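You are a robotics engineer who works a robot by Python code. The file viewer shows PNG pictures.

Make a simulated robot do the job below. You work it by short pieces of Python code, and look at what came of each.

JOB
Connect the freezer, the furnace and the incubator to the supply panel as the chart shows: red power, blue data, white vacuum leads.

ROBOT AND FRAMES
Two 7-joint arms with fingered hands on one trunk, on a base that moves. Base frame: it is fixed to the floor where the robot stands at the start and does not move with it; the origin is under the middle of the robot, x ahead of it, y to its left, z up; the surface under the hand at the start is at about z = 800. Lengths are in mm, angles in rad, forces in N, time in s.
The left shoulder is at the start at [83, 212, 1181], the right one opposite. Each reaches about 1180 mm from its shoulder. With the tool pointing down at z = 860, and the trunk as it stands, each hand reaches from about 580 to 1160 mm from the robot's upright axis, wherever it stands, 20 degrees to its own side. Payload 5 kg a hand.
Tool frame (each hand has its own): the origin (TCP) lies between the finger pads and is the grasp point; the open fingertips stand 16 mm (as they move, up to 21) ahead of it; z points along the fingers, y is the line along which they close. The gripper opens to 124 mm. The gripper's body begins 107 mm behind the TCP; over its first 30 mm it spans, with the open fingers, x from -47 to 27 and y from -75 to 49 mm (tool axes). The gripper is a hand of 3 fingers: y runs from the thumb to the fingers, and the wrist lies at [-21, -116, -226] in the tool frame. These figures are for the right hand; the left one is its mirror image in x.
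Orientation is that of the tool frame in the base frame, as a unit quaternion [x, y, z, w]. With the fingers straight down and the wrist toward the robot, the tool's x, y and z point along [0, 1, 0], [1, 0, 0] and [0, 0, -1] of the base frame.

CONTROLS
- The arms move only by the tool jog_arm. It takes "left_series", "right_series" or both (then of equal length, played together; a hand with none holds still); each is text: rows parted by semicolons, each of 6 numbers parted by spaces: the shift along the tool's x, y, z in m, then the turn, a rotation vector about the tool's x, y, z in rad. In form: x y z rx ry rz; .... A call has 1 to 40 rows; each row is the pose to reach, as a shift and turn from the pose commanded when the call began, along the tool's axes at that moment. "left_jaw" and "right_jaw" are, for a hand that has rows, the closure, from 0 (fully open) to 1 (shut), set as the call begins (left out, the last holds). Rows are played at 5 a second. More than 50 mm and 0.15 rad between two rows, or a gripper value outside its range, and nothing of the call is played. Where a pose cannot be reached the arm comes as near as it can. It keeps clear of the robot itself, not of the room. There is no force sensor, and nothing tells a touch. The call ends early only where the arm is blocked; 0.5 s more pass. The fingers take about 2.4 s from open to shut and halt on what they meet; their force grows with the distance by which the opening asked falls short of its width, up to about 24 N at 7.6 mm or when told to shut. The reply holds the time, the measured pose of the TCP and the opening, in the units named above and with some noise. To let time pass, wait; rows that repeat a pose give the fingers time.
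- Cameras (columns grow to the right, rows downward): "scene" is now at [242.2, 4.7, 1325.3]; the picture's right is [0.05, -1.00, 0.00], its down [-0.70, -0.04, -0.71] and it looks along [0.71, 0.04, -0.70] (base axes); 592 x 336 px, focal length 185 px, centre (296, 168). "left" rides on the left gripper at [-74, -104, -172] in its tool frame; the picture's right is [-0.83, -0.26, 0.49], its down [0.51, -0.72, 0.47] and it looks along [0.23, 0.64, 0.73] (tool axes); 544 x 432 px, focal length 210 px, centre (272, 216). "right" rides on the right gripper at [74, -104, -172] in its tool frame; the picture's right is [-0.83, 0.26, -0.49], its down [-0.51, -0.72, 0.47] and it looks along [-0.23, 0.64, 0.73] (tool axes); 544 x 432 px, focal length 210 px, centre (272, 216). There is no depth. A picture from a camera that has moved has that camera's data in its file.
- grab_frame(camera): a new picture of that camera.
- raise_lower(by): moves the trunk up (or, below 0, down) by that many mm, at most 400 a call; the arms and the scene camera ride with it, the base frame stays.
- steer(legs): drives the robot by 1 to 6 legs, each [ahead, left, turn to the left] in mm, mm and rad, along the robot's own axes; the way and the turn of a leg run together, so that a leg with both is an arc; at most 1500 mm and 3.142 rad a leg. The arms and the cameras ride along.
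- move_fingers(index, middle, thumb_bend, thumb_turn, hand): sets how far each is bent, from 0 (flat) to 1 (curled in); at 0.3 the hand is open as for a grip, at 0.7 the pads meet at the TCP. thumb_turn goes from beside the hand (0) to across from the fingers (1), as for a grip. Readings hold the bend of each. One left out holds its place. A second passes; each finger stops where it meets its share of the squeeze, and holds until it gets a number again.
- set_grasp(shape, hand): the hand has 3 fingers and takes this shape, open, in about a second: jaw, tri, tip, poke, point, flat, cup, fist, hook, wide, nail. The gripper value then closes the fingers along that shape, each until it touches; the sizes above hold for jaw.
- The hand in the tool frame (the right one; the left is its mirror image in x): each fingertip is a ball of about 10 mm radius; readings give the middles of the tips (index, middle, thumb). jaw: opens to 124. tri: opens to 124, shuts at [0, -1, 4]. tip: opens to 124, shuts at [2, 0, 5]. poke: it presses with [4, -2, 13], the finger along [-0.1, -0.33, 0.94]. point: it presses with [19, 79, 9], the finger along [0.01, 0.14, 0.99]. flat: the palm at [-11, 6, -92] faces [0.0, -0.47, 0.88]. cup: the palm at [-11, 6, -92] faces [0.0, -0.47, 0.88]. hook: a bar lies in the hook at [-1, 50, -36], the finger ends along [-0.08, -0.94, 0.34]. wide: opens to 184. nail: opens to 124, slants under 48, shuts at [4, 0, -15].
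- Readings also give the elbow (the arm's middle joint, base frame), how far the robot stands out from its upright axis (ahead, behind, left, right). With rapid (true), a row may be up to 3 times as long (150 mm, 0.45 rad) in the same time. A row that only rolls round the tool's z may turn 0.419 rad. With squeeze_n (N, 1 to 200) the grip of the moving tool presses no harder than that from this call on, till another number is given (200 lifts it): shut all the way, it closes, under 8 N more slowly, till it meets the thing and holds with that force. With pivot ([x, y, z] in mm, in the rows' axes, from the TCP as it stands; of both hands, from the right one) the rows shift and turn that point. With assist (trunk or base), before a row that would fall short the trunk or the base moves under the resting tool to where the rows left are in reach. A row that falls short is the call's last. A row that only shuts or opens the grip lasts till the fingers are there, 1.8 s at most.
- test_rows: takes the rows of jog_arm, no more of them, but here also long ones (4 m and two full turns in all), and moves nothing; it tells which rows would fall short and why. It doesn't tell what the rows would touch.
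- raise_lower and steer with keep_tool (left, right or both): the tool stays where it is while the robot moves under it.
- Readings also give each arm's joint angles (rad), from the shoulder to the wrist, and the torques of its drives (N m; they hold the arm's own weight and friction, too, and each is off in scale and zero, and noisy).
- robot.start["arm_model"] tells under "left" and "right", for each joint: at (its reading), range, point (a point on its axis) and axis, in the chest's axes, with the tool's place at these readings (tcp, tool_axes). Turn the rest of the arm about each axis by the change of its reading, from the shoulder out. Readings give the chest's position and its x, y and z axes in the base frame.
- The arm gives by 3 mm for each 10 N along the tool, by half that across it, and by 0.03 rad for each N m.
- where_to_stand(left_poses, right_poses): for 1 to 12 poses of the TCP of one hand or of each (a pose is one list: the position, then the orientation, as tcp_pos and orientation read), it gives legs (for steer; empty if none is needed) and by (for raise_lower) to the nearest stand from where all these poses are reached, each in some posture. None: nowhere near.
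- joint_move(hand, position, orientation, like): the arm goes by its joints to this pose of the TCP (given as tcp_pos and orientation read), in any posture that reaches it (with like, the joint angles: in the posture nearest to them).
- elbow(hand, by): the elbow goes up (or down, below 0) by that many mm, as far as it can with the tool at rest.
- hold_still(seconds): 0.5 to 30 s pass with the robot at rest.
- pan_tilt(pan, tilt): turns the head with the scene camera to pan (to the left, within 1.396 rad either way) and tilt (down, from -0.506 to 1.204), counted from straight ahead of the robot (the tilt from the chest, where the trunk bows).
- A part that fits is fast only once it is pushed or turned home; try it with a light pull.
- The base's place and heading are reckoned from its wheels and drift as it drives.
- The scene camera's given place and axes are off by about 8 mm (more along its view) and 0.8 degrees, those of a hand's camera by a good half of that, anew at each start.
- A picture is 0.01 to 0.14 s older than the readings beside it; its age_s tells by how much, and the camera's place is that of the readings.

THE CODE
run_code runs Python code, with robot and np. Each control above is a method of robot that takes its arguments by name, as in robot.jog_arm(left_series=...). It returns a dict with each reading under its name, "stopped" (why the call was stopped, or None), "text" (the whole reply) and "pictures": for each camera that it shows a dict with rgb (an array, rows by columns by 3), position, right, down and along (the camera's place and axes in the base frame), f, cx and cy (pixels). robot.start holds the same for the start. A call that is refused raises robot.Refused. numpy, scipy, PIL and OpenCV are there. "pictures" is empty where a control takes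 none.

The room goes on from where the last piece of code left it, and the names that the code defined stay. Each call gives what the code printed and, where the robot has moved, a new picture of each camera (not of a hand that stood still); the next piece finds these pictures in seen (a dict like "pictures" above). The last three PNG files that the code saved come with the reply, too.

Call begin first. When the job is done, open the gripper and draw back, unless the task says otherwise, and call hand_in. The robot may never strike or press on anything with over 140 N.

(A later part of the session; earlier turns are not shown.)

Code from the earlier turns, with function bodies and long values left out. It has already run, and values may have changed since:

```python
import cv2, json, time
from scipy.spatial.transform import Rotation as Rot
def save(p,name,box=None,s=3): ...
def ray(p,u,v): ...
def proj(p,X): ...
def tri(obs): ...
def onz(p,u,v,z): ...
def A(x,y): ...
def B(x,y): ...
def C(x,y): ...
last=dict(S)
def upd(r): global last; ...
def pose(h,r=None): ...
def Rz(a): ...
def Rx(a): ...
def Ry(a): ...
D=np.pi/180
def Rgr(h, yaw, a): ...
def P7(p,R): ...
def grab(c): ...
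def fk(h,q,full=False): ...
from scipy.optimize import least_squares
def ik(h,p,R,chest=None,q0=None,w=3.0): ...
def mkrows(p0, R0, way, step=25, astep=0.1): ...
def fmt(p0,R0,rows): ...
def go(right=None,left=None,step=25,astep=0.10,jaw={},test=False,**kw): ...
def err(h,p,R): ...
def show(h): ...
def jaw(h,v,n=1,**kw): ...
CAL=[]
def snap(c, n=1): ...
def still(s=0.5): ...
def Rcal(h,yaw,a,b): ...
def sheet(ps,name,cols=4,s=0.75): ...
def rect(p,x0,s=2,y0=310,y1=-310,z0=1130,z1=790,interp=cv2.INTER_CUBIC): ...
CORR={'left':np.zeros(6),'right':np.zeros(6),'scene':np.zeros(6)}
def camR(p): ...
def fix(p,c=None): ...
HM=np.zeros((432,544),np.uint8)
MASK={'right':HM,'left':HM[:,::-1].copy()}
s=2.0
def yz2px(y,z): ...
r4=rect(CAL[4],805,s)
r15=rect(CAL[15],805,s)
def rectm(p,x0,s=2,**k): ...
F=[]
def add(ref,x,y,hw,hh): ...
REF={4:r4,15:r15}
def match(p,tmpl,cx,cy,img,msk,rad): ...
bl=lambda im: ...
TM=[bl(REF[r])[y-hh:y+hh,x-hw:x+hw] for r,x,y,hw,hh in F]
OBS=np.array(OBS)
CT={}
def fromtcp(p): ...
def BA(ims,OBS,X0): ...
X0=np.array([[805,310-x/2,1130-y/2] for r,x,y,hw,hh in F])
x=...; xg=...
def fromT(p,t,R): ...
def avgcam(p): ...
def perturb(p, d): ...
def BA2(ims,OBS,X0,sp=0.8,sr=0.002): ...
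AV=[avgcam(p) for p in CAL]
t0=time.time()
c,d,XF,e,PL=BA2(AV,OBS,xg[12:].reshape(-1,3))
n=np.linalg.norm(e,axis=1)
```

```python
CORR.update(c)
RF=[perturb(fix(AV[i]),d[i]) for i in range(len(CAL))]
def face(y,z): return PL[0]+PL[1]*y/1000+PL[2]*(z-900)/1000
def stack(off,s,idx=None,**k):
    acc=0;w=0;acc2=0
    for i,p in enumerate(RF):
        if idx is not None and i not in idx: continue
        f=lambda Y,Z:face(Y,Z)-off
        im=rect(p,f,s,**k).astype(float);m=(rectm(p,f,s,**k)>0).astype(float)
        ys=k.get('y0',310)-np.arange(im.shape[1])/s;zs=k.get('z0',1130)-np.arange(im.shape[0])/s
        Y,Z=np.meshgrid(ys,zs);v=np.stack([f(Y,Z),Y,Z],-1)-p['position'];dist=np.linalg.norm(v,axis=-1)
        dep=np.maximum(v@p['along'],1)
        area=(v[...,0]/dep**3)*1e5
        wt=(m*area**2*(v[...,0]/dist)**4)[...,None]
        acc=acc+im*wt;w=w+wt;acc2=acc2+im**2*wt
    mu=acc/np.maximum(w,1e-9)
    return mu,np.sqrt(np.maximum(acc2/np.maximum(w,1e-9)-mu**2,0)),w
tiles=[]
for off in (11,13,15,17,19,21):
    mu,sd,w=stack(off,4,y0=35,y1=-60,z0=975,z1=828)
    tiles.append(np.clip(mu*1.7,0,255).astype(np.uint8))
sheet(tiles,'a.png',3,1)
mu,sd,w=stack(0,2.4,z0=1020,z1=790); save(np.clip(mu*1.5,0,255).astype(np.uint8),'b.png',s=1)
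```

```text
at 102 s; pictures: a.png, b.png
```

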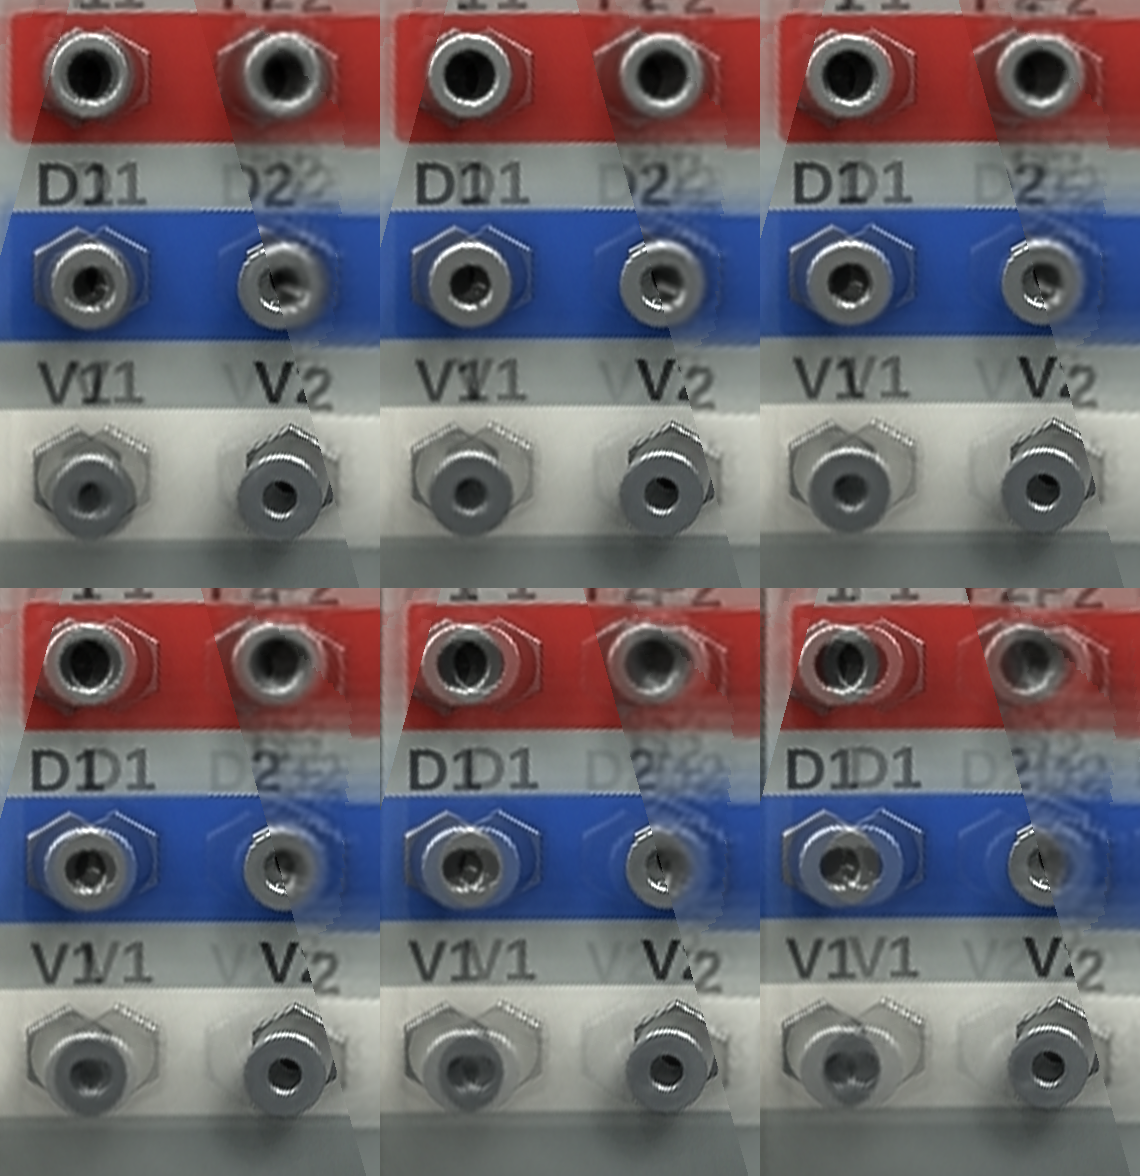

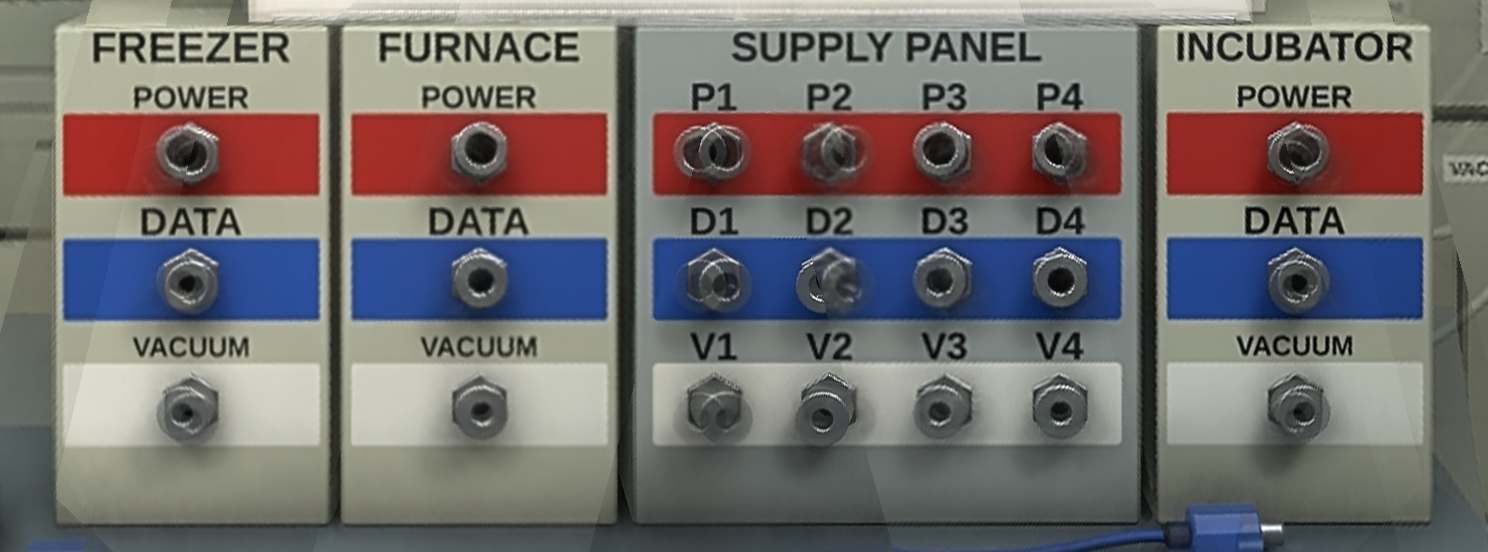

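```python
SY={'fr':230.4,'fu':110.4,'1':12.5,'2':-35.5,'3':-83.5,'4':-131.5,'in':-229.6}; SZ={'P':955.8,'D':903.8,'V':851.8}
mu,sd,w=stack(13.7,5,y0=250,y1=-250,z0=975,z1=830)
im=np.clip(mu*1.6,0,255).astype(np.uint8); tiles=[]
for zr in 'PDV':
    for k,y in SY.items():
        cx,cy=int((250-y)*5),int((975-SZ[zr])*5); t=cv2.resize(im[cy-65:cy+65,cx-65:cx+65],None,fx=1.5,fy=1.5)
        for rr in (10,{'P':6.3,'D':4.8,'V':3.8}[zr]):
            for an in range(0,360,30): cv2.circle(t,(int(97.5+rr*7.5*np.cos(an*D)),int(97.5+rr*7.5*np.sin(an*D))),1,(0,255,0),-1)
        tiles.append(t)
sheet(tiles,'a.png',7,1)
# from now on the commanded pose is tracked
CMD={h:pose(h) for h in ('left','right')}
def go(right=None,left=None,step=25,astep=0.10,jaw={},test=False,**kw):
    W={h:(w if isinstance(w,list) else [w]) for h,w in (('right',right),('left',left)) if w is not None}
    rows={h:mkrows(*CMD[h],W[h],step,astep) for h in W}
    n=max(len(v) for v in rows.values())
    for h in rows: rows[h]+= [rows[h][-1]]*(n-len(rows[h]))
    for i in range(0,n,40):
        a={h+'_series':fmt(*CMD[h],rows[h][i:i+40]) for h in rows}
        if test:
            print(robot.test_rows(**a)['text']); return
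        if i==0: a.update({h+'_jaw':v for h,v in jaw.items()})
        r=upd(robot.jog_arm(**a,**kw))
        for h in rows: CMD[h]=rows[h][min(i+39,n-1)]
        bad=[h for h in rows if np.linalg.norm(pose(h)[0]-CMD[h][0])>6 or Rot.from_matrix(pose(h)[1].T@CMD[h][1]).magnitude()>0.04]
        if r['stopped'] or bad:
            print('off:',[(h,err(h,*CMD[h])) for h in rows]); print(r['text'][:300])
            if r['stopped']:
                for h in rows: CMD[h]=pose(h)
            raise RuntimeError('move fell short')
    return r
TOP=[]
tR=([560,-215,1000],Rgr('right',-80*D,5*D)); tL=([560,215,1000],Rgr('left',80*D,5*D))
go(right=tR,left=tL); still(); TOP+=[snap('right',3),snap('left',3)]
show('right');show('left');print(err('right',*tR),err('left',*tL))
def ortho(p,z=812,s=2,x0=830,x1=380,y0=340,y1=-320):
    xs=x0-np.arange(int((x0-x1)*s))/s; ys=y0-np.arange(int((y0-y1)*s))/s
    Y,X=np.meshgrid(ys,xs);P=np.stack([X,Y,np.zeros_like(X)+z],-1);uv=proj(p,P).astype(np.float32)
    uv[((P-p['position'])@p['along'])<20]=-100
    return cv2.remap(p['rgb'],uv[...,0]-0.5,uv[...,1]-0.5,cv2.INTER_CUBIC)
def cam(p): return fix(avgcam(p))
save(ortho(cam(TOP[0])),'b.png',s=1);save(ortho(cam(TOP[1])),'c.png',s=1)
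```

```text
right [559.7, -214.7, 1001.8] [0.64, 0.767, -0.027, 0.033] open 22.8 q [1.988, 0.962, -1.3, 1.979, 1.045, -1.36, 0.808] el [184.7, -585.4, 1151.7]
left [557.0, 215.9, 1000.1] [0.766, 0.641, 0.033, -0.032] open 25.2 q [2.04, 0.972, -1.372, 1.981, 1.059, -1.335, 0.822] el [181.4, 585.7, 1167.3]
(array([ 0.3, -0.3, -1.8]), array([-0.002,  0.   , -0.006])) (array([ 3. , -0.9, -0.1]), array([-0.006, -0.006,  0.002]))
at 106 s; pictures: scene, right, left, a.png, b.png, c.png
```

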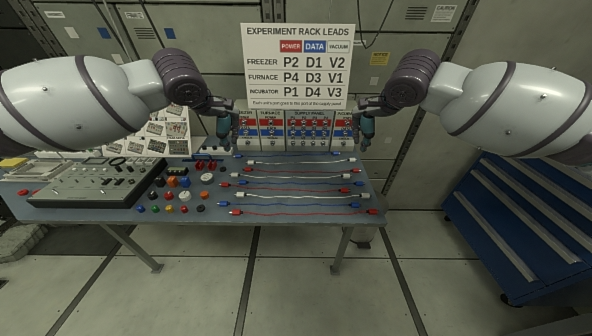

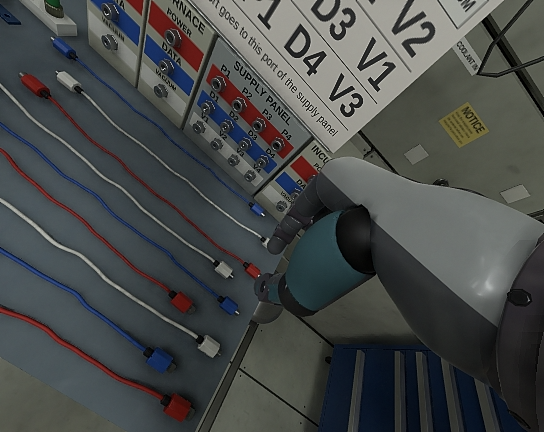

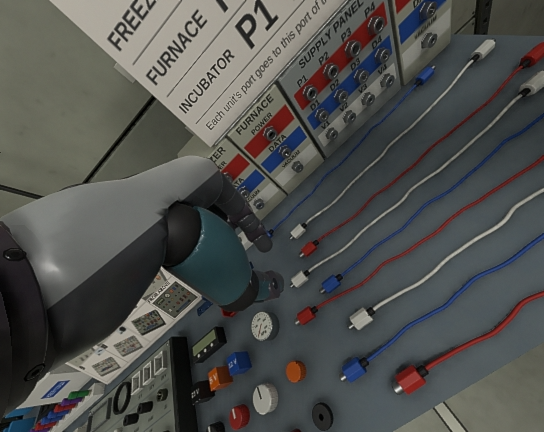

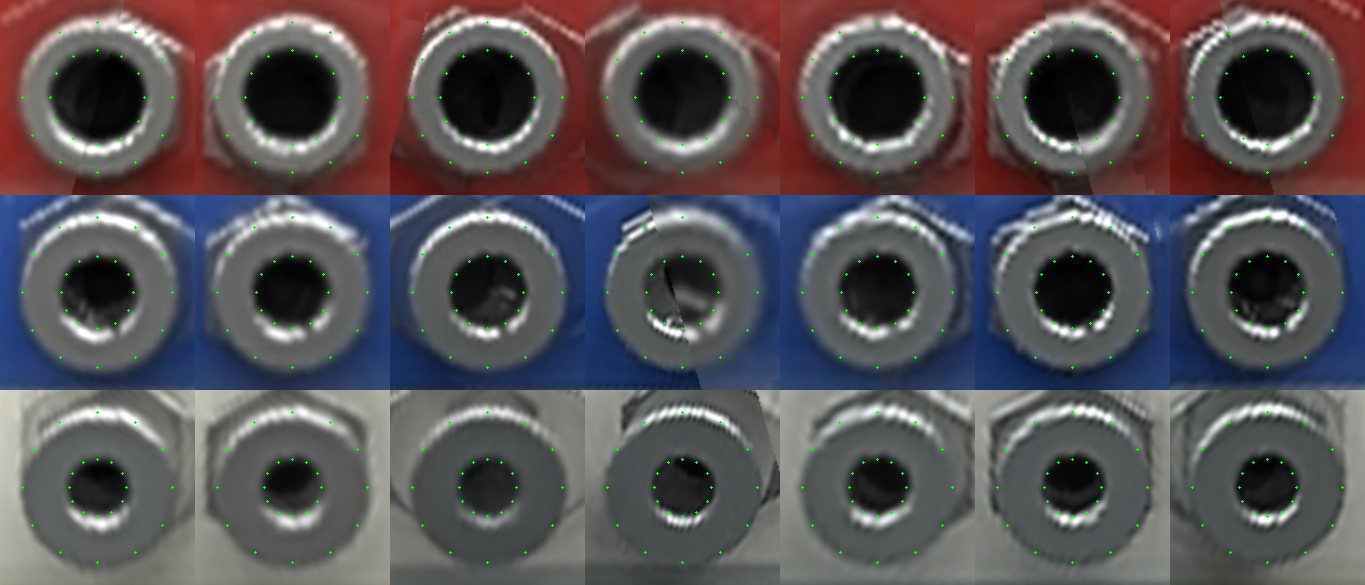

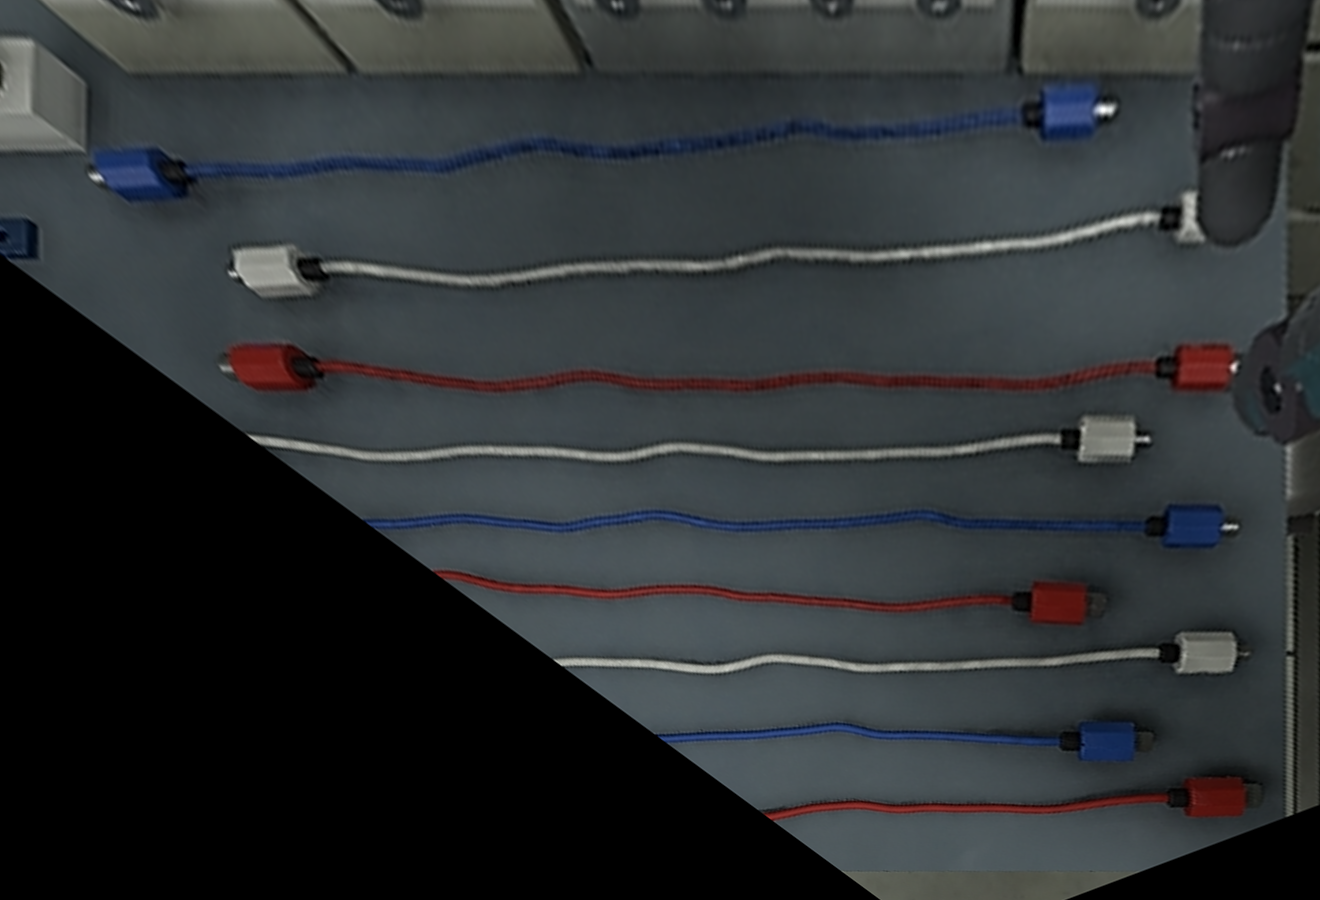

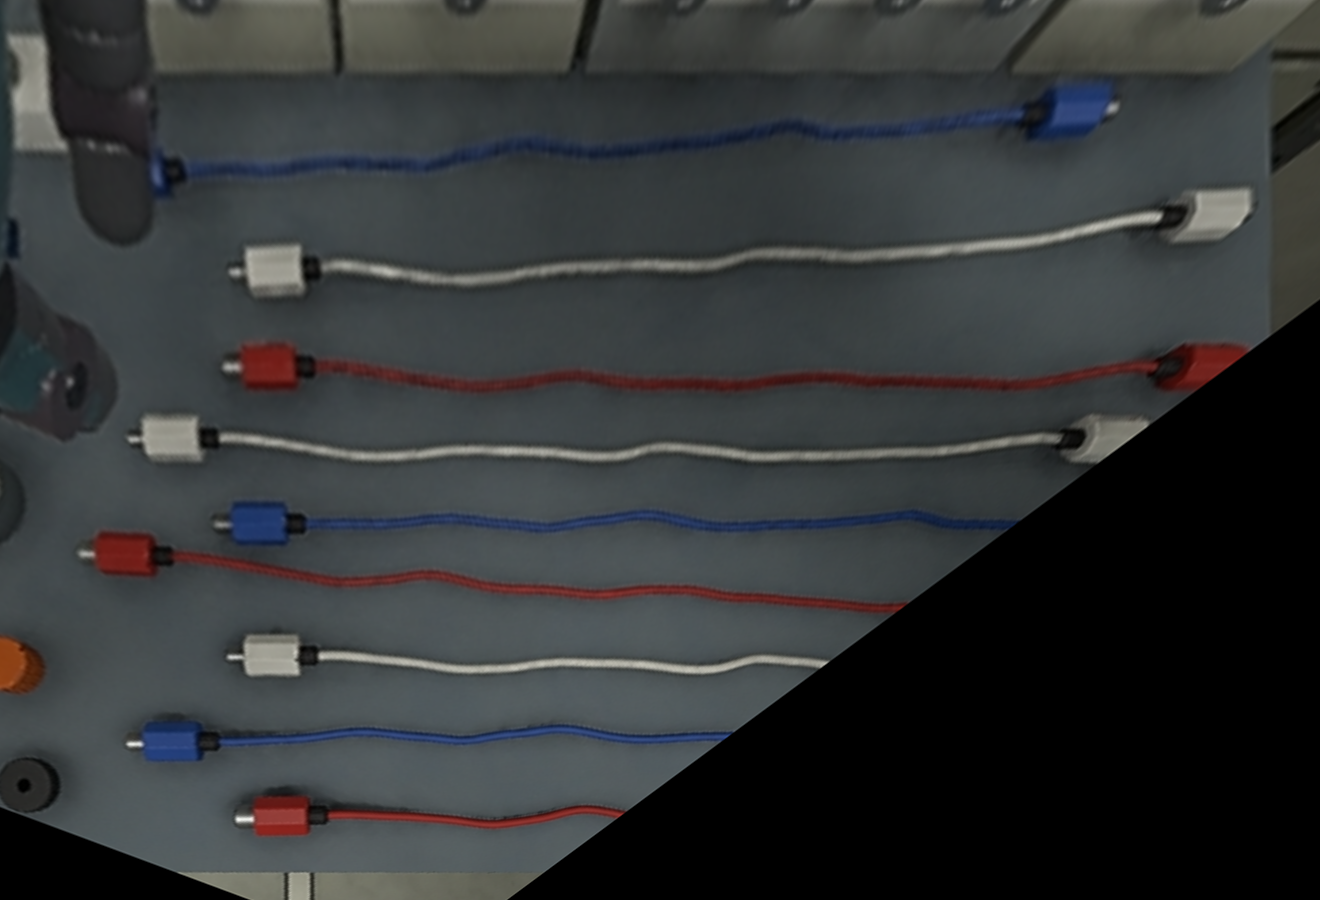

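```python
SZ={'P':955.7,'D':903.7,'V':851.7}
def SOCK(n):
    # n like 'frV' or 'V3'
    k,zr=(n[:2],n[2]) if len(n)==3 else (n[1],n[0])
    y,z=SY[k],SZ[zr]; return np.array([face(y,z)-13.7,y,z])
tL=([640,190,1040],Rgr('left',-15*D,35*D)); tR=([520,-20,960],Rgr('right',-90*D,0))
go(left=tL); go(right=tR,jaw={'right':0.74}); still()
print(last['right_opening'],last['right_fingertips'])
p=cam(snap('left',3))
def toolview(p,h,plane='yz',off=0,s=4,rng=(-110,110,-200,40),T=None):
    t,R=T or p['poses'][h]
    a=np.arange(rng[0],rng[1],1/s);b=np.arange(rng[2],rng[3],1/s);A_,B_=np.meshgrid(a,b)
    L=np.stack([A_*0+off,A_,B_],-1) if plane=='yz' else np.stack([A_,A_*0+off,B_],-1)
    uv=proj(p,t+L@R.T).astype(np.float32)
    im=cv2.remap(p['rgb'],uv[...,0]-.5,uv[...,1]-.5,cv2.INTER_CUBIC); im=np.clip(im*1.6,0,255).astype(np.uint8)
    for x in range(int(np.ceil(rng[0]/20))*20,rng[1],20):
        for z in range(int(np.ceil(rng[2]/20))*20,rng[3],20): cv2.circle(im,(int((x-rng[0])*s),int((z-rng[2])*s)),3 if x==0 or z==0 else 2,(255,255,0) if x==0 or z==0 else (0,255,0),-1)
    print('camera in tool frame',R.T@(p['position']-t))
    return im
save(toolview(p,'right'),'a.png',s=1)
```

```text
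28.7 [[0.6, 24.9, 4.8], [-12.1, -3.7, -55.6], [-0.7, -26.3, 4.4]]
camera in tool frame [ 355.099  -10.749 -174.473]
at 113 s; pictures: scene, right, left, a.png
```

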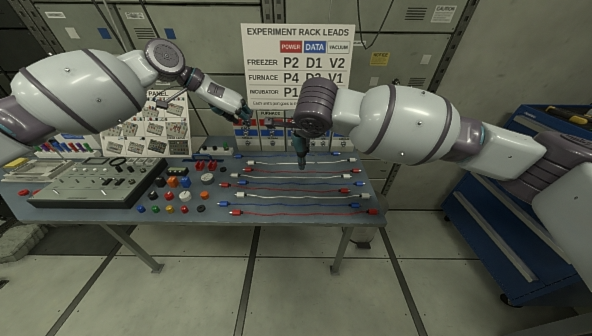

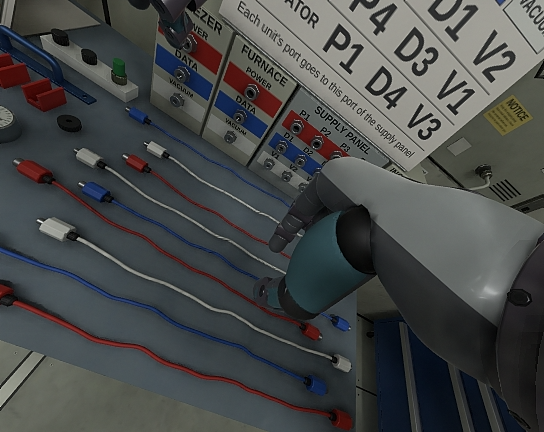

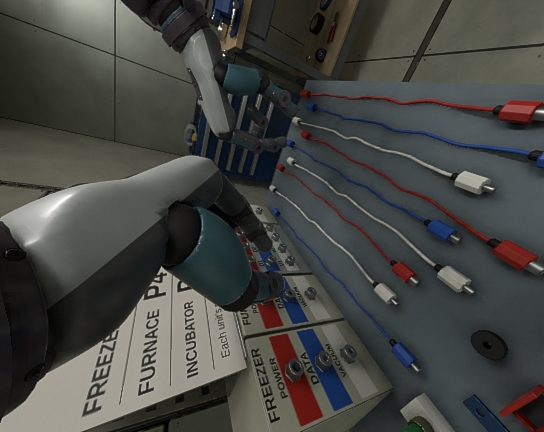

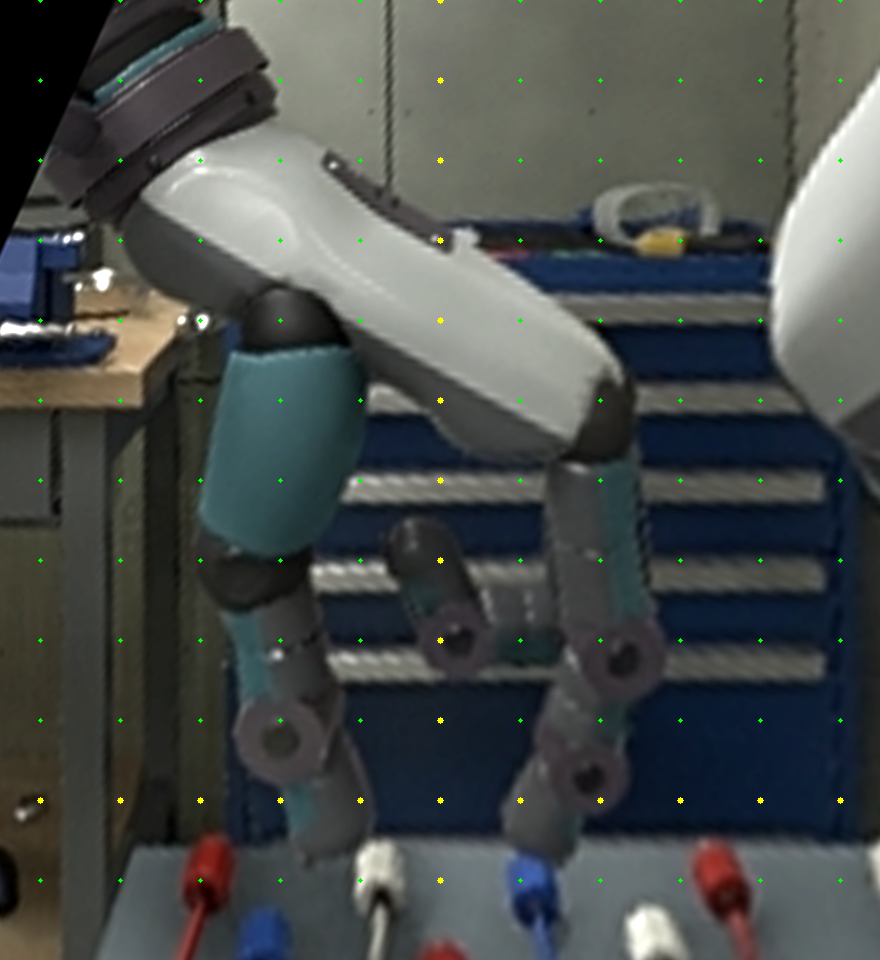

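```python
go(right=([560,-215,1000],Rgr('right',-80*D,5*D)))
DIM=dict(w=19.,L=26.,lp=10.,db=9.,lb=9.,dp={'w':6.,'b':8.,'r':11.})
def plug_polys(c,Rp,o,col,dim=DIM):
    # plug frame: x toward the pin. returns list of (label, 3d polygon) in painting order for a camera at o
    ol=Rp.T@(o-c); out=[]
    r=dim['w']/2/np.cos(np.pi/8); an=np.pi/8+np.arange(8)*np.pi/4; L=dim['L']/2
    ring=np.c_[r*np.cos(an),r*np.sin(an)]
    body=[]
    for i in range(8):
        a,b=ring[i],ring[(i+1)%8]; n=(a+b)/np.linalg.norm(a+b)
        if n@ol[1:]>dim['w']/2: body.append((1+i,np.array([[-L,*a],[L,*a],[L,*b],[-L,*b]])))
    if ol[0]>L: body.append((9,np.c_[np.full(8,L),ring]))
    if ol[0]<-L: body.append((10,np.c_[np.full(8,-L),ring]))
    t=np.arange(16)*np.pi/8; u=np.c_[np.cos(t),np.sin(t)]
    def cyl(x0,x1,d,d1=None): return np.r_[np.c_[np.full(16,x0),u*d/2],np.c_[np.full(16,x1),u*(d1 or d)/2]]
    dp=dim['dp'][col]
    pin=[(11,np.r_[cyl(L,L+dim['lp']-1,dp),cyl(L,L+dim['lp'],dp,dp-2)])]; boot=[(12,cyl(-L,-L-dim['lb'],dim['db']))]
    cab=[(13,cyl(-L-dim['lb'],-L-dim['lb']-8,5))]
    back=(cab+boot) if ol[0]>-L-dim['lb'] else (boot+cab)
    if ol[0]>L: seq=back+body+pin
    elif ol[0]<-L: seq=pin+body+back
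    else: seq=back+pin+body
    return [(l,c+P@Rp.T) for l,P in seq]
SS=8
def labels(p,box,c,Rp,col,dim=DIM):
    x0,y0,x1,y1=box; M=np.zeros(((y1-y0)*SS,(x1-x0)*SS),np.uint8)
    for l,P in plug_polys(c,Rp,p['position'],col,dim):
        uv=((proj(p,P)-[x0,y0])*SS-0.5).astype(np.float32)
        cv2.fillConvexPoly(M,np.round(cv2.convexHull(uv)*16).astype(np.int32),l,shift=4)
    return M
def cover(M,ls,sig):
    h,w=M.shape[0]//SS,M.shape[1]//SS
    return np.stack([cv2.GaussianBlur(cv2.resize((M==l).astype(np.float32),(w,h),interpolation=cv2.INTER_AREA),(0,0),sig) for l in ls],-1)
def plugbox(p,c,Rp,col,m=4):
    uv=np.vstack([proj(p,P) for l,P in plug_polys(c,Rp,p['position'],col)])
    H,W=p['rgb'].shape[:2]
    return [int(max(0,uv[:,0].min()-m)),int(max(0,uv[:,1].min()-m)),int(min(W,uv[:,0].max()+m+1)),int(min(H,uv[:,1].max()+m+1))]
def overlay(p,c,Rp,col,size=440,gain=1.7,dim=DIM,m=10,extra=None,lines=True):
    uv=proj(p,c); b=plugbox(p,c,Rp,col,m); half=int(max(b[2]-b[0],b[3]-b[1])/2); cx,cy=(b[0]+b[2])//2,(b[1]+b[3])//2
    x0,y0=cx-half,cy-half; k=size/(2*half)
    im=cv2.warpAffine(p['rgb'],np.array([[k,0,(0.5-x0)*k-0.5],[0,k,(0.5-y0)*k-0.5]]),(size,size),flags=cv2.INTER_CUBIC)
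    im=np.clip(255*(im/255.*gain)**0.8,0,255).astype(np.uint8)
    if lines:
        M=np.zeros((size,size),np.uint8)
        for l,P in plug_polys(c,Rp,p['position'],col,dim):
            if l==13: continue
            cv2.fillConvexPoly(M,np.round(cv2.convexHull(((proj(p,P)-[x0,y0])*k-0.5).astype(np.float32))*16).astype(np.int32),l,shift=4)
        e=np.zeros(M.shape,bool); e[:-1]|=M[:-1]!=M[1:]; e[:,:-1]|=M[:,:-1]!=M[:,1:]
        im[e]=(0,255,0)
    for X in (extra if extra is not None else []):
        u=(proj(p,X)-[x0,y0])*k-0.5; cv2.circle(im,(int(round(u[0])),int(round(u[1]))),2,(255,255,0),-1)
    return im
def fitplug(views,mk,x0,col,steps,prior=None,iters=12,occ=None,sig=0.55,verbose=False):
    # mk(x,view)->(c,Rp,dim); flat colour for each face, a plane for the background
    x=np.array(x0,float); xs=x.copy(); steps=np.array(steps,float)
    for it in range(iters):
        sg=max(sig,1.6*0.65**it); H=np.zeros((len(x),len(x))); g=np.zeros(len(x)); tot=[]
        for vi,p in enumerate(views):
            c,Rp,dim=mk(x,p); box=plugbox(p,c,Rp,col,5)
            I=p['rgb'][box[1]:box[3],box[0]:box[2]].astype(np.float32)
            if sg>sig: I=cv2.GaussianBlur(I,(0,0),np.sqrt(sg**2-sig**2)+1e-3)
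            M=labels(p,box,c,Rp,col,dim); ls=[l for l in np.unique(M) if l>0]
            C_=cover(M,ls,sg); h,w=I.shape[:2]; bgc=1-C_.sum(-1,keepdims=True)
            W=(cv2.dilate((C_[...,[i for i,l in enumerate(ls) if l!=13]].sum(-1)>0.3).astype(np.uint8),np.ones((5,5),np.uint8))>0).astype(np.float32)
            if 13 in ls: W*=(cv2.dilate((C_[...,ls.index(13)]>0.3).astype(np.uint8),np.ones((3,3),np.uint8))==0)
            if occ is not None: W*=occ(p)[box[1]:box[3],box[0]:box[2]]
            yy,xx=np.mgrid[:h,:w]; xx=xx/w-.5; yy=yy/h-.5; Bq=np.stack([xx*0+1,xx,yy,xx*yy,xx*xx,yy*yy],-1)
            A_=np.concatenate([C_,bgc*Bq],-1).reshape(h*w,-1); Y=I.reshape(-1,3); W0=W.ravel(); Wt=W0.copy()
            if W0.sum()<20: continue
            for k in range(3):
                AW=A_*Wt[:,None]; Gi=np.linalg.inv(AW.T@A_+1e-3*np.eye(A_.shape[1])); co=Gi@AW.T@Y; r=Y-A_@co
                Wt=W0/(1+(r**2).sum(1)/(3*9.**2))
            bg=(Bq.reshape(-1,6)@co[len(ls):]); J=[]
            for j in range(len(x)):
                dx=np.zeros(len(x));dx[j]=steps[j]
                Cs=[cover(labels(p,box,*mk(x+s_*dx,p)[:2],col,mk(x+s_*dx,p)[2]),ls,sg).reshape(h*w,-1) for s_ in (1,-1)]
                dC=(Cs[0]-Cs[1])/2; Jj=dC@co[:len(ls)]-dC.sum(1,keepdims=True)*bg
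                Jj=Jj-A_@(Gi@(AW.T@Jj)); J.append(Jj)
            J=np.stack(J,-1); H+=np.einsum('n,nci,ncj->ij',Wt,J,J)/400; g+=np.einsum('n,nci,nc->i',Wt,J,r)/400
            tot.append(np.sqrt((W0*(r**2).mean(1)).sum()/W0.sum()))
        if prior is not None:
            pw=(steps/np.array(prior))**2; H+=np.diag(pw); g-=pw*(x-xs)/steps
        dxs=np.linalg.solve(H+1e-2*np.eye(len(x)),g); dxs=np.clip(dxs*1.2,-5,5); x+=dxs*steps
        if verbose: print(it,x,np.round(tot,1))
    return x,np.sqrt(np.diag(np.linalg.inv(H+1e-6*np.eye(len(x)))))*steps,np.round(tot,1)
def visible(p,c,m=18):
    if (c-p['position'])@p['along']<40: return False
    u,v=proj(p,c)
    return m<u<544-m and m<v<432-m and MASK[p['cam']][int(v)-m:int(v)+m,int(u)-m:int(u)+m].max()==0
TOPc=[cam(q) for q in TOP]
for col,c0,yaw in (('w',[610,-213,811],-90),('r',[646,205,811],90),('b',[568,210,811],90)):
    vs=[p for p in RF+TOPc if visible(p,np.array(c0)) and np.linalg.norm(p['position']-c0)<330]
    def mk(x,p): return x[:3],Rz(x[3])@Ry(x[4])@Rx(x[5]),dict(w=x[6],L=x[7],lp=x[8],db=x[9],lb=x[10],dp={col:x[11]})
    t0=time.time()
    x,sd,tot=fitplug(vs,mk,c0+[yaw*D,0,0,19,26,10,9,9,DIM['dp'][col]],col,[.3,.3,.3,.02,.02,.04]+[.4]*6)
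    print(col,len(vs),x,tot,time.time()-t0)
    sheet([overlay(p,*mk(x,p)[:2],col,300,dim=mk(x,p)[2]) for p in vs[:8]],col+'.png',4,1)
```

```text
w 5 [ 611.369 -213.44   810.313   -1.568   -0.01    -0.001   19.161   25.644    9.692    9.44     8.838    3.174] [10.6  7.4 14.5  6.4  6.4] 3.0387914180755615
r 6 [647.468 205.098 809.782   1.594  -0.044  -0.003  18.626  25.618   9.407   9.99    9.062   4.449] [ 7.2 10.2  9.7 10.   9.2 12.8] 2.7904398441314697
b 2 [568.637 210.004 809.242   1.585  -0.024   0.011  18.958  25.765   8.718  10.02    9.598   4.141] [ 9.1 12.2] 0.744452953338623
at 115 s; pictures: scene, right, w.png, r.png, b.png
```

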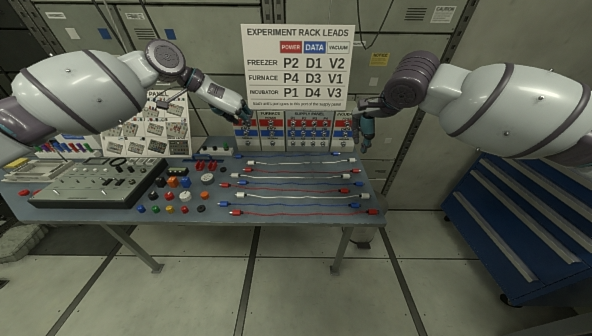

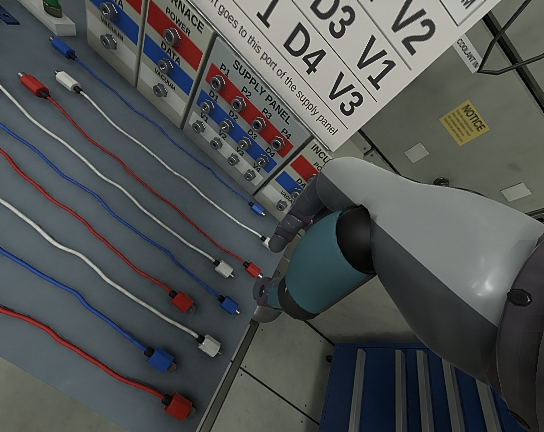

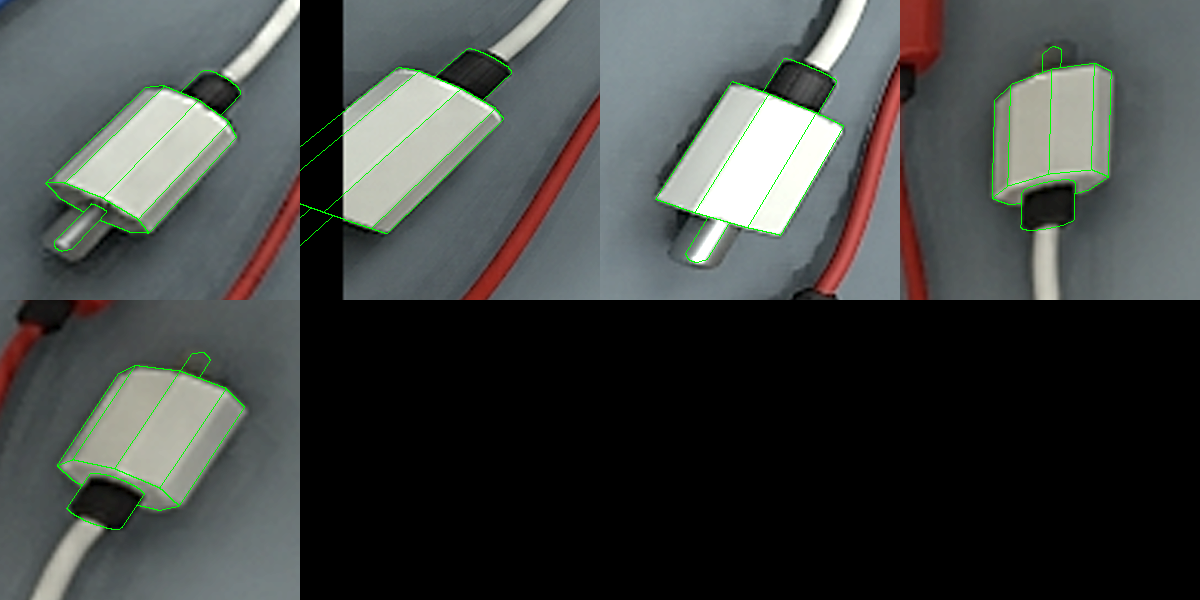

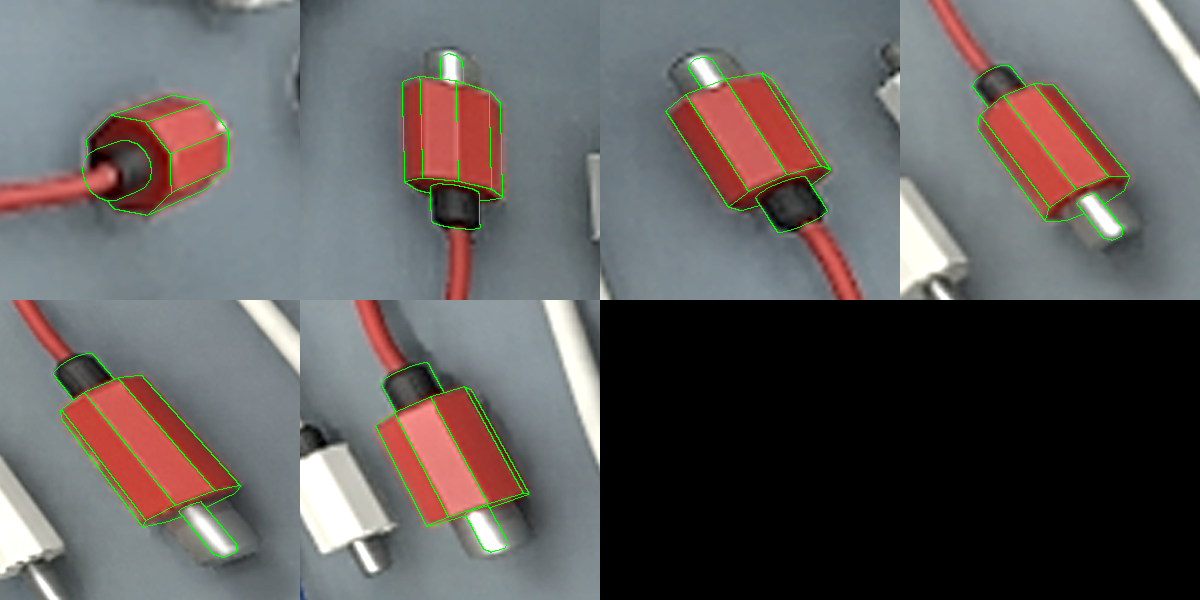

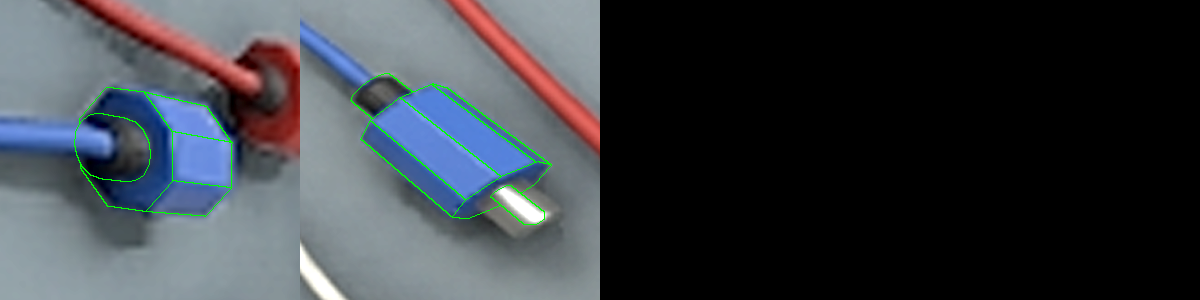

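```python
DIM.update(w=19.,L=25.8,lp=10.,db=9.6,lb=9.,dp={'w':7.,'b':9.,'r':12.})
ZP=810.1; TILT=42*D
PINCH={'right':np.array([0.3,-0.7,4.7]),'left':np.array([-0.3,-0.7,4.7])}
def pickpose(h,c,yaw,up=1.3,a=None,back=0):
    R=Rgr(h,yaw,TILT if a is None else a)
    return np.array([c[0],c[1],ZP+up])-R@PINCH[h]-back*Rz(yaw)[:,0],R
PLUG={'b1':((742,272),(776,-195)),'w1':((695,202),(722,-267)),'r1':((647,205),(646,-261)),'w2':((611,254),(611,-213)),'b2':((568,210),(567,-257)),'r2':((553,277),(529,-190)),'w3':((502,204),(504,-262)),'b3':((459,253),(459,-214)),'r3':((422,198),(431,-268))}
tL=pickpose('left',PLUG['w3'][0],90*D,70); tR=pickpose('right',PLUG['w3'][1],-90*D,70)
mL=([540,260,1000],Rgr('left',70*D,30*D)); mR=([540,-280,1000],Rgr('right',-70*D,30*D))
go(left=mL,right=mR,jaw={'left':0.72,'right':0.72})
go(left=tL,right=tR,test=True)
go(left=pickpose('left',PLUG['w3'][0],90*D),right=pickpose('right',PLUG['w3'][1],-90*D),test=True)
show('left');show('right')
```

```text
every row is in reach
left fingertips at the last pose, as now bent (base frame): [[527.0, 203.0, 879.0], [496.0, 173.0, 935.0], [472.0, 203.0, 882.0]]
right fingertips at the last pose, as now bent (base frame): [[532.0, -260.0, 882.0], [501.0, -230.0, 937.0], [477.0, -260.0, 883.0]]
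every row is in reach
left fingertips at the last pose, as now bent (base frame): [[527.0, 203.0, 810.0], [496.0, 173.0, 866.0], [472.0, 203.0, 813.0]]
right fingertips at the last pose, as now bent (base frame): [[532.0, -260.0, 813.0], [501.0, -230.0, 868.0], [477.0, -260.0, 815.0]]
left [537.0, 259.8, 1000.5] [0.79, 0.555, 0.212, -0.15] open 37.3 q [2.002, 0.986, -1.381, 2.117, 0.78, -1.504, 0.581] el [172.8, 590.1, 1159.1]
right [539.5, -278.0, 1001.9] [0.553, 0.793, -0.149, 0.209] open 31.6 q [2.026, 1.019, -1.405, 2.107, 0.803, -1.464, 0.559] el [162.7, -600.5, 1165.2]
at 119 s; pictures: scene, right, left
```

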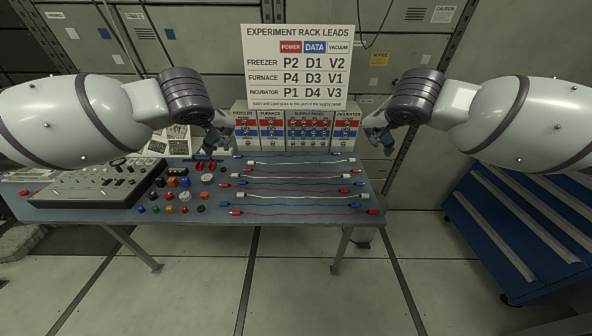

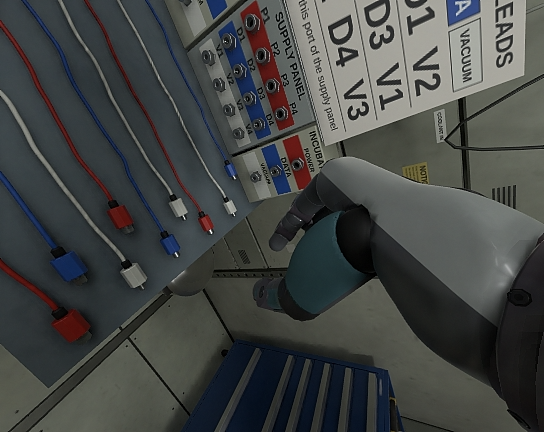

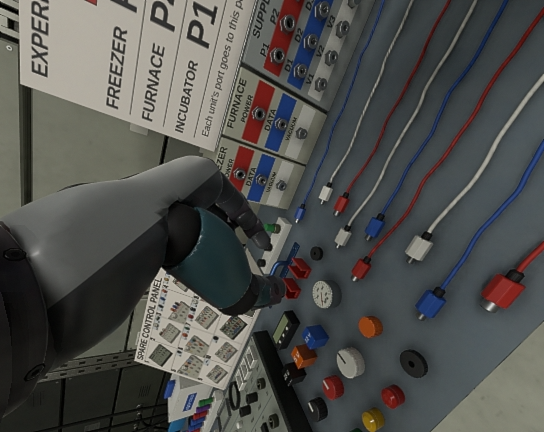

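```python
go(left=tL,right=tR,step=20); still()
def fit_table(views,c0,yaw0,col,occ=None):
    mk=lambda x,p:(np.array([x[0],x[1],x[3]]),Rz(x[2])@Ry(x[4])@Rx(x[5]),DIM)
    x,sd,tot=fitplug(views,mk,[c0[0],c0[1],yaw0,ZP,0,0],col,[.3,.3,.02,.3,.02,.04],prior=[50,50,1,.05,.01,.02],occ=occ)
    return mk(x,None)[0],mk(x,None)[1],x,tot
def handocc(p): return (MASK[p['cam']]==0).astype(np.float32)
ov=[]
for h,c0,yaw in (('left',PLUG['w3'][0],90*D),('right',PLUG['w3'][1],-90*D)):
    p0=snap(h,2)
    for nm,p in (('avg',cam(p0)),('cmd',fix(fromT(p0,*CMD[h])))):
        c,Rp,x,tot=fit_table([p],c0,yaw,'w',handocc); print(h,nm,x,tot)
    ov.append(overlay(p,c,Rp,'w')); print(err(h,*CMD[h]),last[h+'_fingertips'],last[h+'_opening']); show(h)
sheet(ov,'a.png',2,1)
```

```text
left avg [501.922 201.898   1.576 810.099  -0.011  -0.012] [6.9]
left cmd [505.446 202.084   1.579 810.098  -0.011  -0.017] [6.8]
(array([3. , 0.2, 0.5]), array([-0.002, -0.007,  0.002])) [[-2.0, 27.7, 5.0], [13.1, -3.9, -56.9], [-0.2, -27.7, 3.1]] 37.3
left [499.7, 200.9, 883.3] [0.661, 0.658, 0.252, -0.256] open 37.3 q [1.902, 0.698, -1.58, 2.063, 0.513, -1.955, 0.96] el [265.1, 490.7, 1098.4]
right avg [ 502.901 -261.467   -1.574  810.095   -0.002    0.01 ] [8.8]
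right cmd [ 501.575 -260.827   -1.567  810.092    0.002    0.005] [8.9]
(array([ 0. , -1.3, -1.5]), array([ 0.   , -0.001,  0.001])) [[0.5, 27.4, 4.6], [-12.1, -3.7, -55.6], [-0.7, -28.5, 4.6]] 31.6
right [504.7, -257.8, 885.3] [0.66, 0.66, -0.254, 0.253] open 31.6 q [1.916, 0.812, -1.59, 2.087, 0.501, -1.873, 0.923] el [231.7, -533.0, 1107.6]
at 121 s; pictures: scene, right, left, a.png
```

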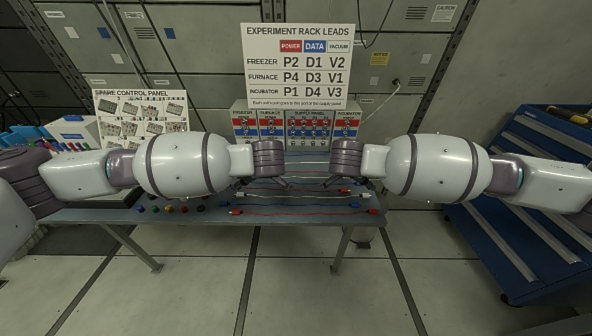

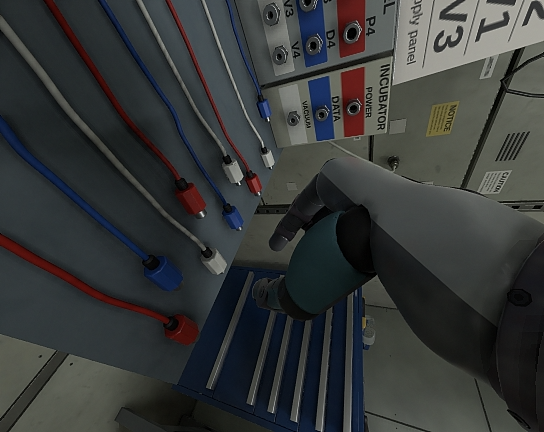

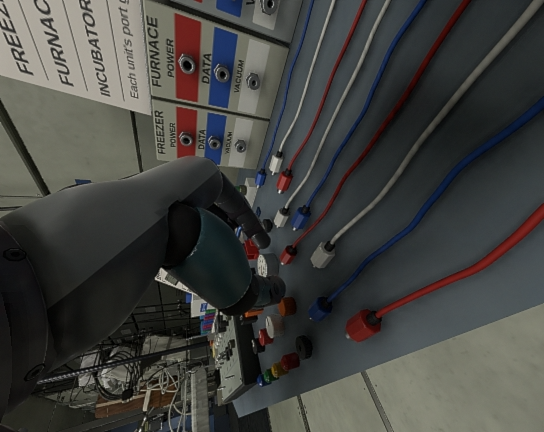

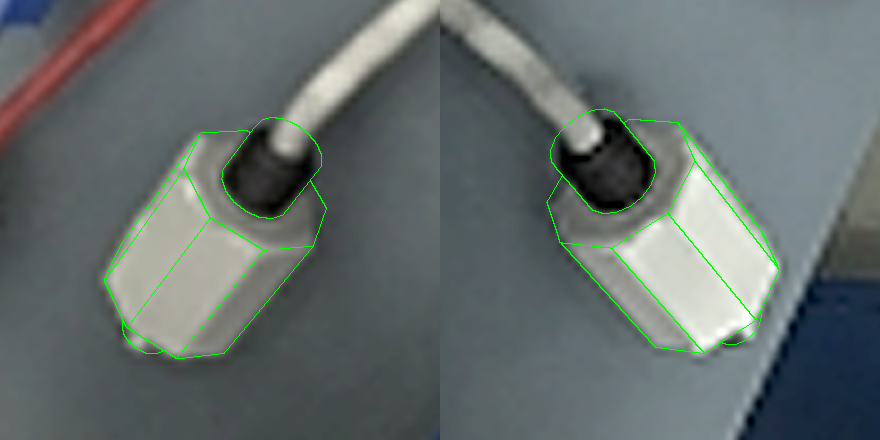

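```python
def blend(h,T,g):
    p,R=CMD[h]; CMD[h]=(p+g*(T[0]-p),Rot.from_rotvec(g*Rot.from_matrix(T[1]@R.T).as_rotvec()).as_matrix()@R)
HE={h:(CT[h][0]+CT[h][1]@CORR[h][:3],CT[h][1]@Rot.from_rotvec(CORR[h][3:]).as_matrix()) for h in ('left','right')}
def tcpof(q):
    h=q['cam'];Rt=camR(q)@HE[h][1].T; return q['position']-Rt@HE[h][0],Rt
# reference picture of the panel face
mu,sd,w=stack(0,2); MOS=np.clip(mu,0,255).astype(np.uint8); MOSb=cv2.GaussianBlur(MOS,(0,0),1.2)
FP=[]  # (y,z,half width,half height) in mm
for y in (279.5,181,159.5,61,33.5,-154,-180.5,-279):
    for z in (972,940,920,888,868,836): FP.append((y,z,9,9))
for y0 in (230.4,110.4,-229.6):
    for dy in (-28,0,28): FP.append((y0+dy,1000,16,9))
    for dy in (-14,14):
        for z in (979.5,927.5,875.5): FP.append((y0+dy,z,13,8))
for y in (-12,-43,-75,-107): FP.append((y,1000,17,8))
for y in (12.5,-35.5,-83.5,-131.5):
    for z in (979,927.5,875.5): FP.append((y,z,13,8))
def locate(p0,prior=None,sp=0.7,sr=0.0015,thr=0.86,rad=12,dbg=False):
    p=prior or cam(p0); base=p; dd=np.zeros(6)
    for it in range(2):
        img=cv2.GaussianBlur(rect(p,face,2),(0,0),1.0); msk=rectm(p,face,2); X=[];UV=[];Wt=[]
        for y,z,hw,hh in FP:
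            cx,cy=int(round((310-y)*2)),int(round((1130-z)*2))
            if msk[cy,cx]==0: continue
            m=match(p,MOSb[cy-2*hh:cy+2*hh,cx-2*hw:cx+2*hw],cx,cy,img,msk,rad if it==0 else 5)
            if m and m[2]>thr:
                y,z=310-cx/2,1130-cy/2; y2,z2=310-m[0]/2,1130-m[1]/2
                X.append([face(y,z),y,z]); UV.append(proj(p,[face(y2,z2),y2,z2]))
        if len(X)<3: base['n']=len(X); base['res']=9; return base
        X=np.array(X);UV=np.array(UV)
        def res(dv):
            o=(proj(perturb(base,dv),X)-UV)/0.15; nn=np.linalg.norm(o,axis=1,keepdims=True)+1e-9
            return np.r_[(o/nn*np.sqrt(np.log1p((nn/1.5)**2))*1.5).ravel(),dv/[sp,sp,sp,sr,sr,sr]]
        dd=least_squares(lambda dv:np.r_[((proj(perturb(base,dv),X)-UV)/0.3).ravel(),dv/[sp,sp,sp,sr,sr,sr]],dd,x_scale=[1,1,1,.003,.003,.003],loss='soft_l1').x
        so=least_squares(res,dd,x_scale=[1,1,1,.003,.003,.003]); dd=so.x; p=perturb(base,dd)
    p['n']=len(X); p['res']=round(float(np.median(np.linalg.norm(proj(p,X)-UV,axis=1))),2); p['sd']=np.sqrt(np.diag(np.linalg.inv(so.jac.T@so.jac)))[:3].round(2); p['dd']=dd
    return p
for h in ('left','right'):
    p=locate(snap(h,2)); T=tcpof(p); print(h,p['n'],p['res'],p.get('sd'),p.get('dd'),T[0]-CMD[h][0])
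    blend(h,T,1)
    c,Rp,x,tot=fit_table([p],PLUG['w3'][h=='right'],(90 if h=='left' else -90)*D,'w',handocc); print(x)
    if h=='left': cL,yL=c,x[2]
    else: cR,yR=c,x[2]
go(left=pickpose('left',cL,yL,25),right=pickpose('right',cR,yR,25),step=15)
go(left=pickpose('left',cL,yL,2),right=pickpose('right',cR,yR,2),step=6); still()
tiles=[]
for h,c,y in (('left',cL,yL),('right',cR,yR)):
    p=locate(snap(h,2)); T=tcpof(p); print(h,p['n'],p['res'],T[0]-CMD[h][0],err(h,*CMD[h]))
    tips=T[0]+np.array(last[h+'_fingertips'])@T[1].T; print(tips-c)
    tiles.append(overlay(p,c,Rz(y),'w',600,m=25,extra=tips))
sheet(tiles,'a.png',2,1)
```

```text
left 38 0.05 [0.19 0.33 0.35] [ 0.11   0.089  0.074 -0.     0.    -0.   ] [-2.753  0.122 -0.192]
[502.07  202.07    1.576 810.099  -0.011  -0.011]
right 30 0.05 [0.24 0.34 0.35] [ 0.402 -0.12   0.51   0.    -0.001 -0.   ] [0.782 1.088 2.085]
[ 503.668 -262.137   -1.576  810.098   -0.002    0.009]
left 33 0.07 [-0.149  0.453 -0.412] (array([-0. , -0.6, -1.1]), array([-0.002,  0.003, -0.003]))
[[ 28.26   -0.381   0.278]
 [ -3.198 -30.943  56.265]
 [-27.143  -0.748   2.803]]
right 29 0.06 [ 0.494 -0.065  0.783] (array([ 0.7, -0.9, -0.3]), array([-0.001, -0.001, -0.006]))
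[[ 28.609   0.155   2.728]
 [ -2.506  31.043  55.906]
 [-27.291  -0.751   3.523]]
at 124 s; pictures: scene, right, left, a.png
```

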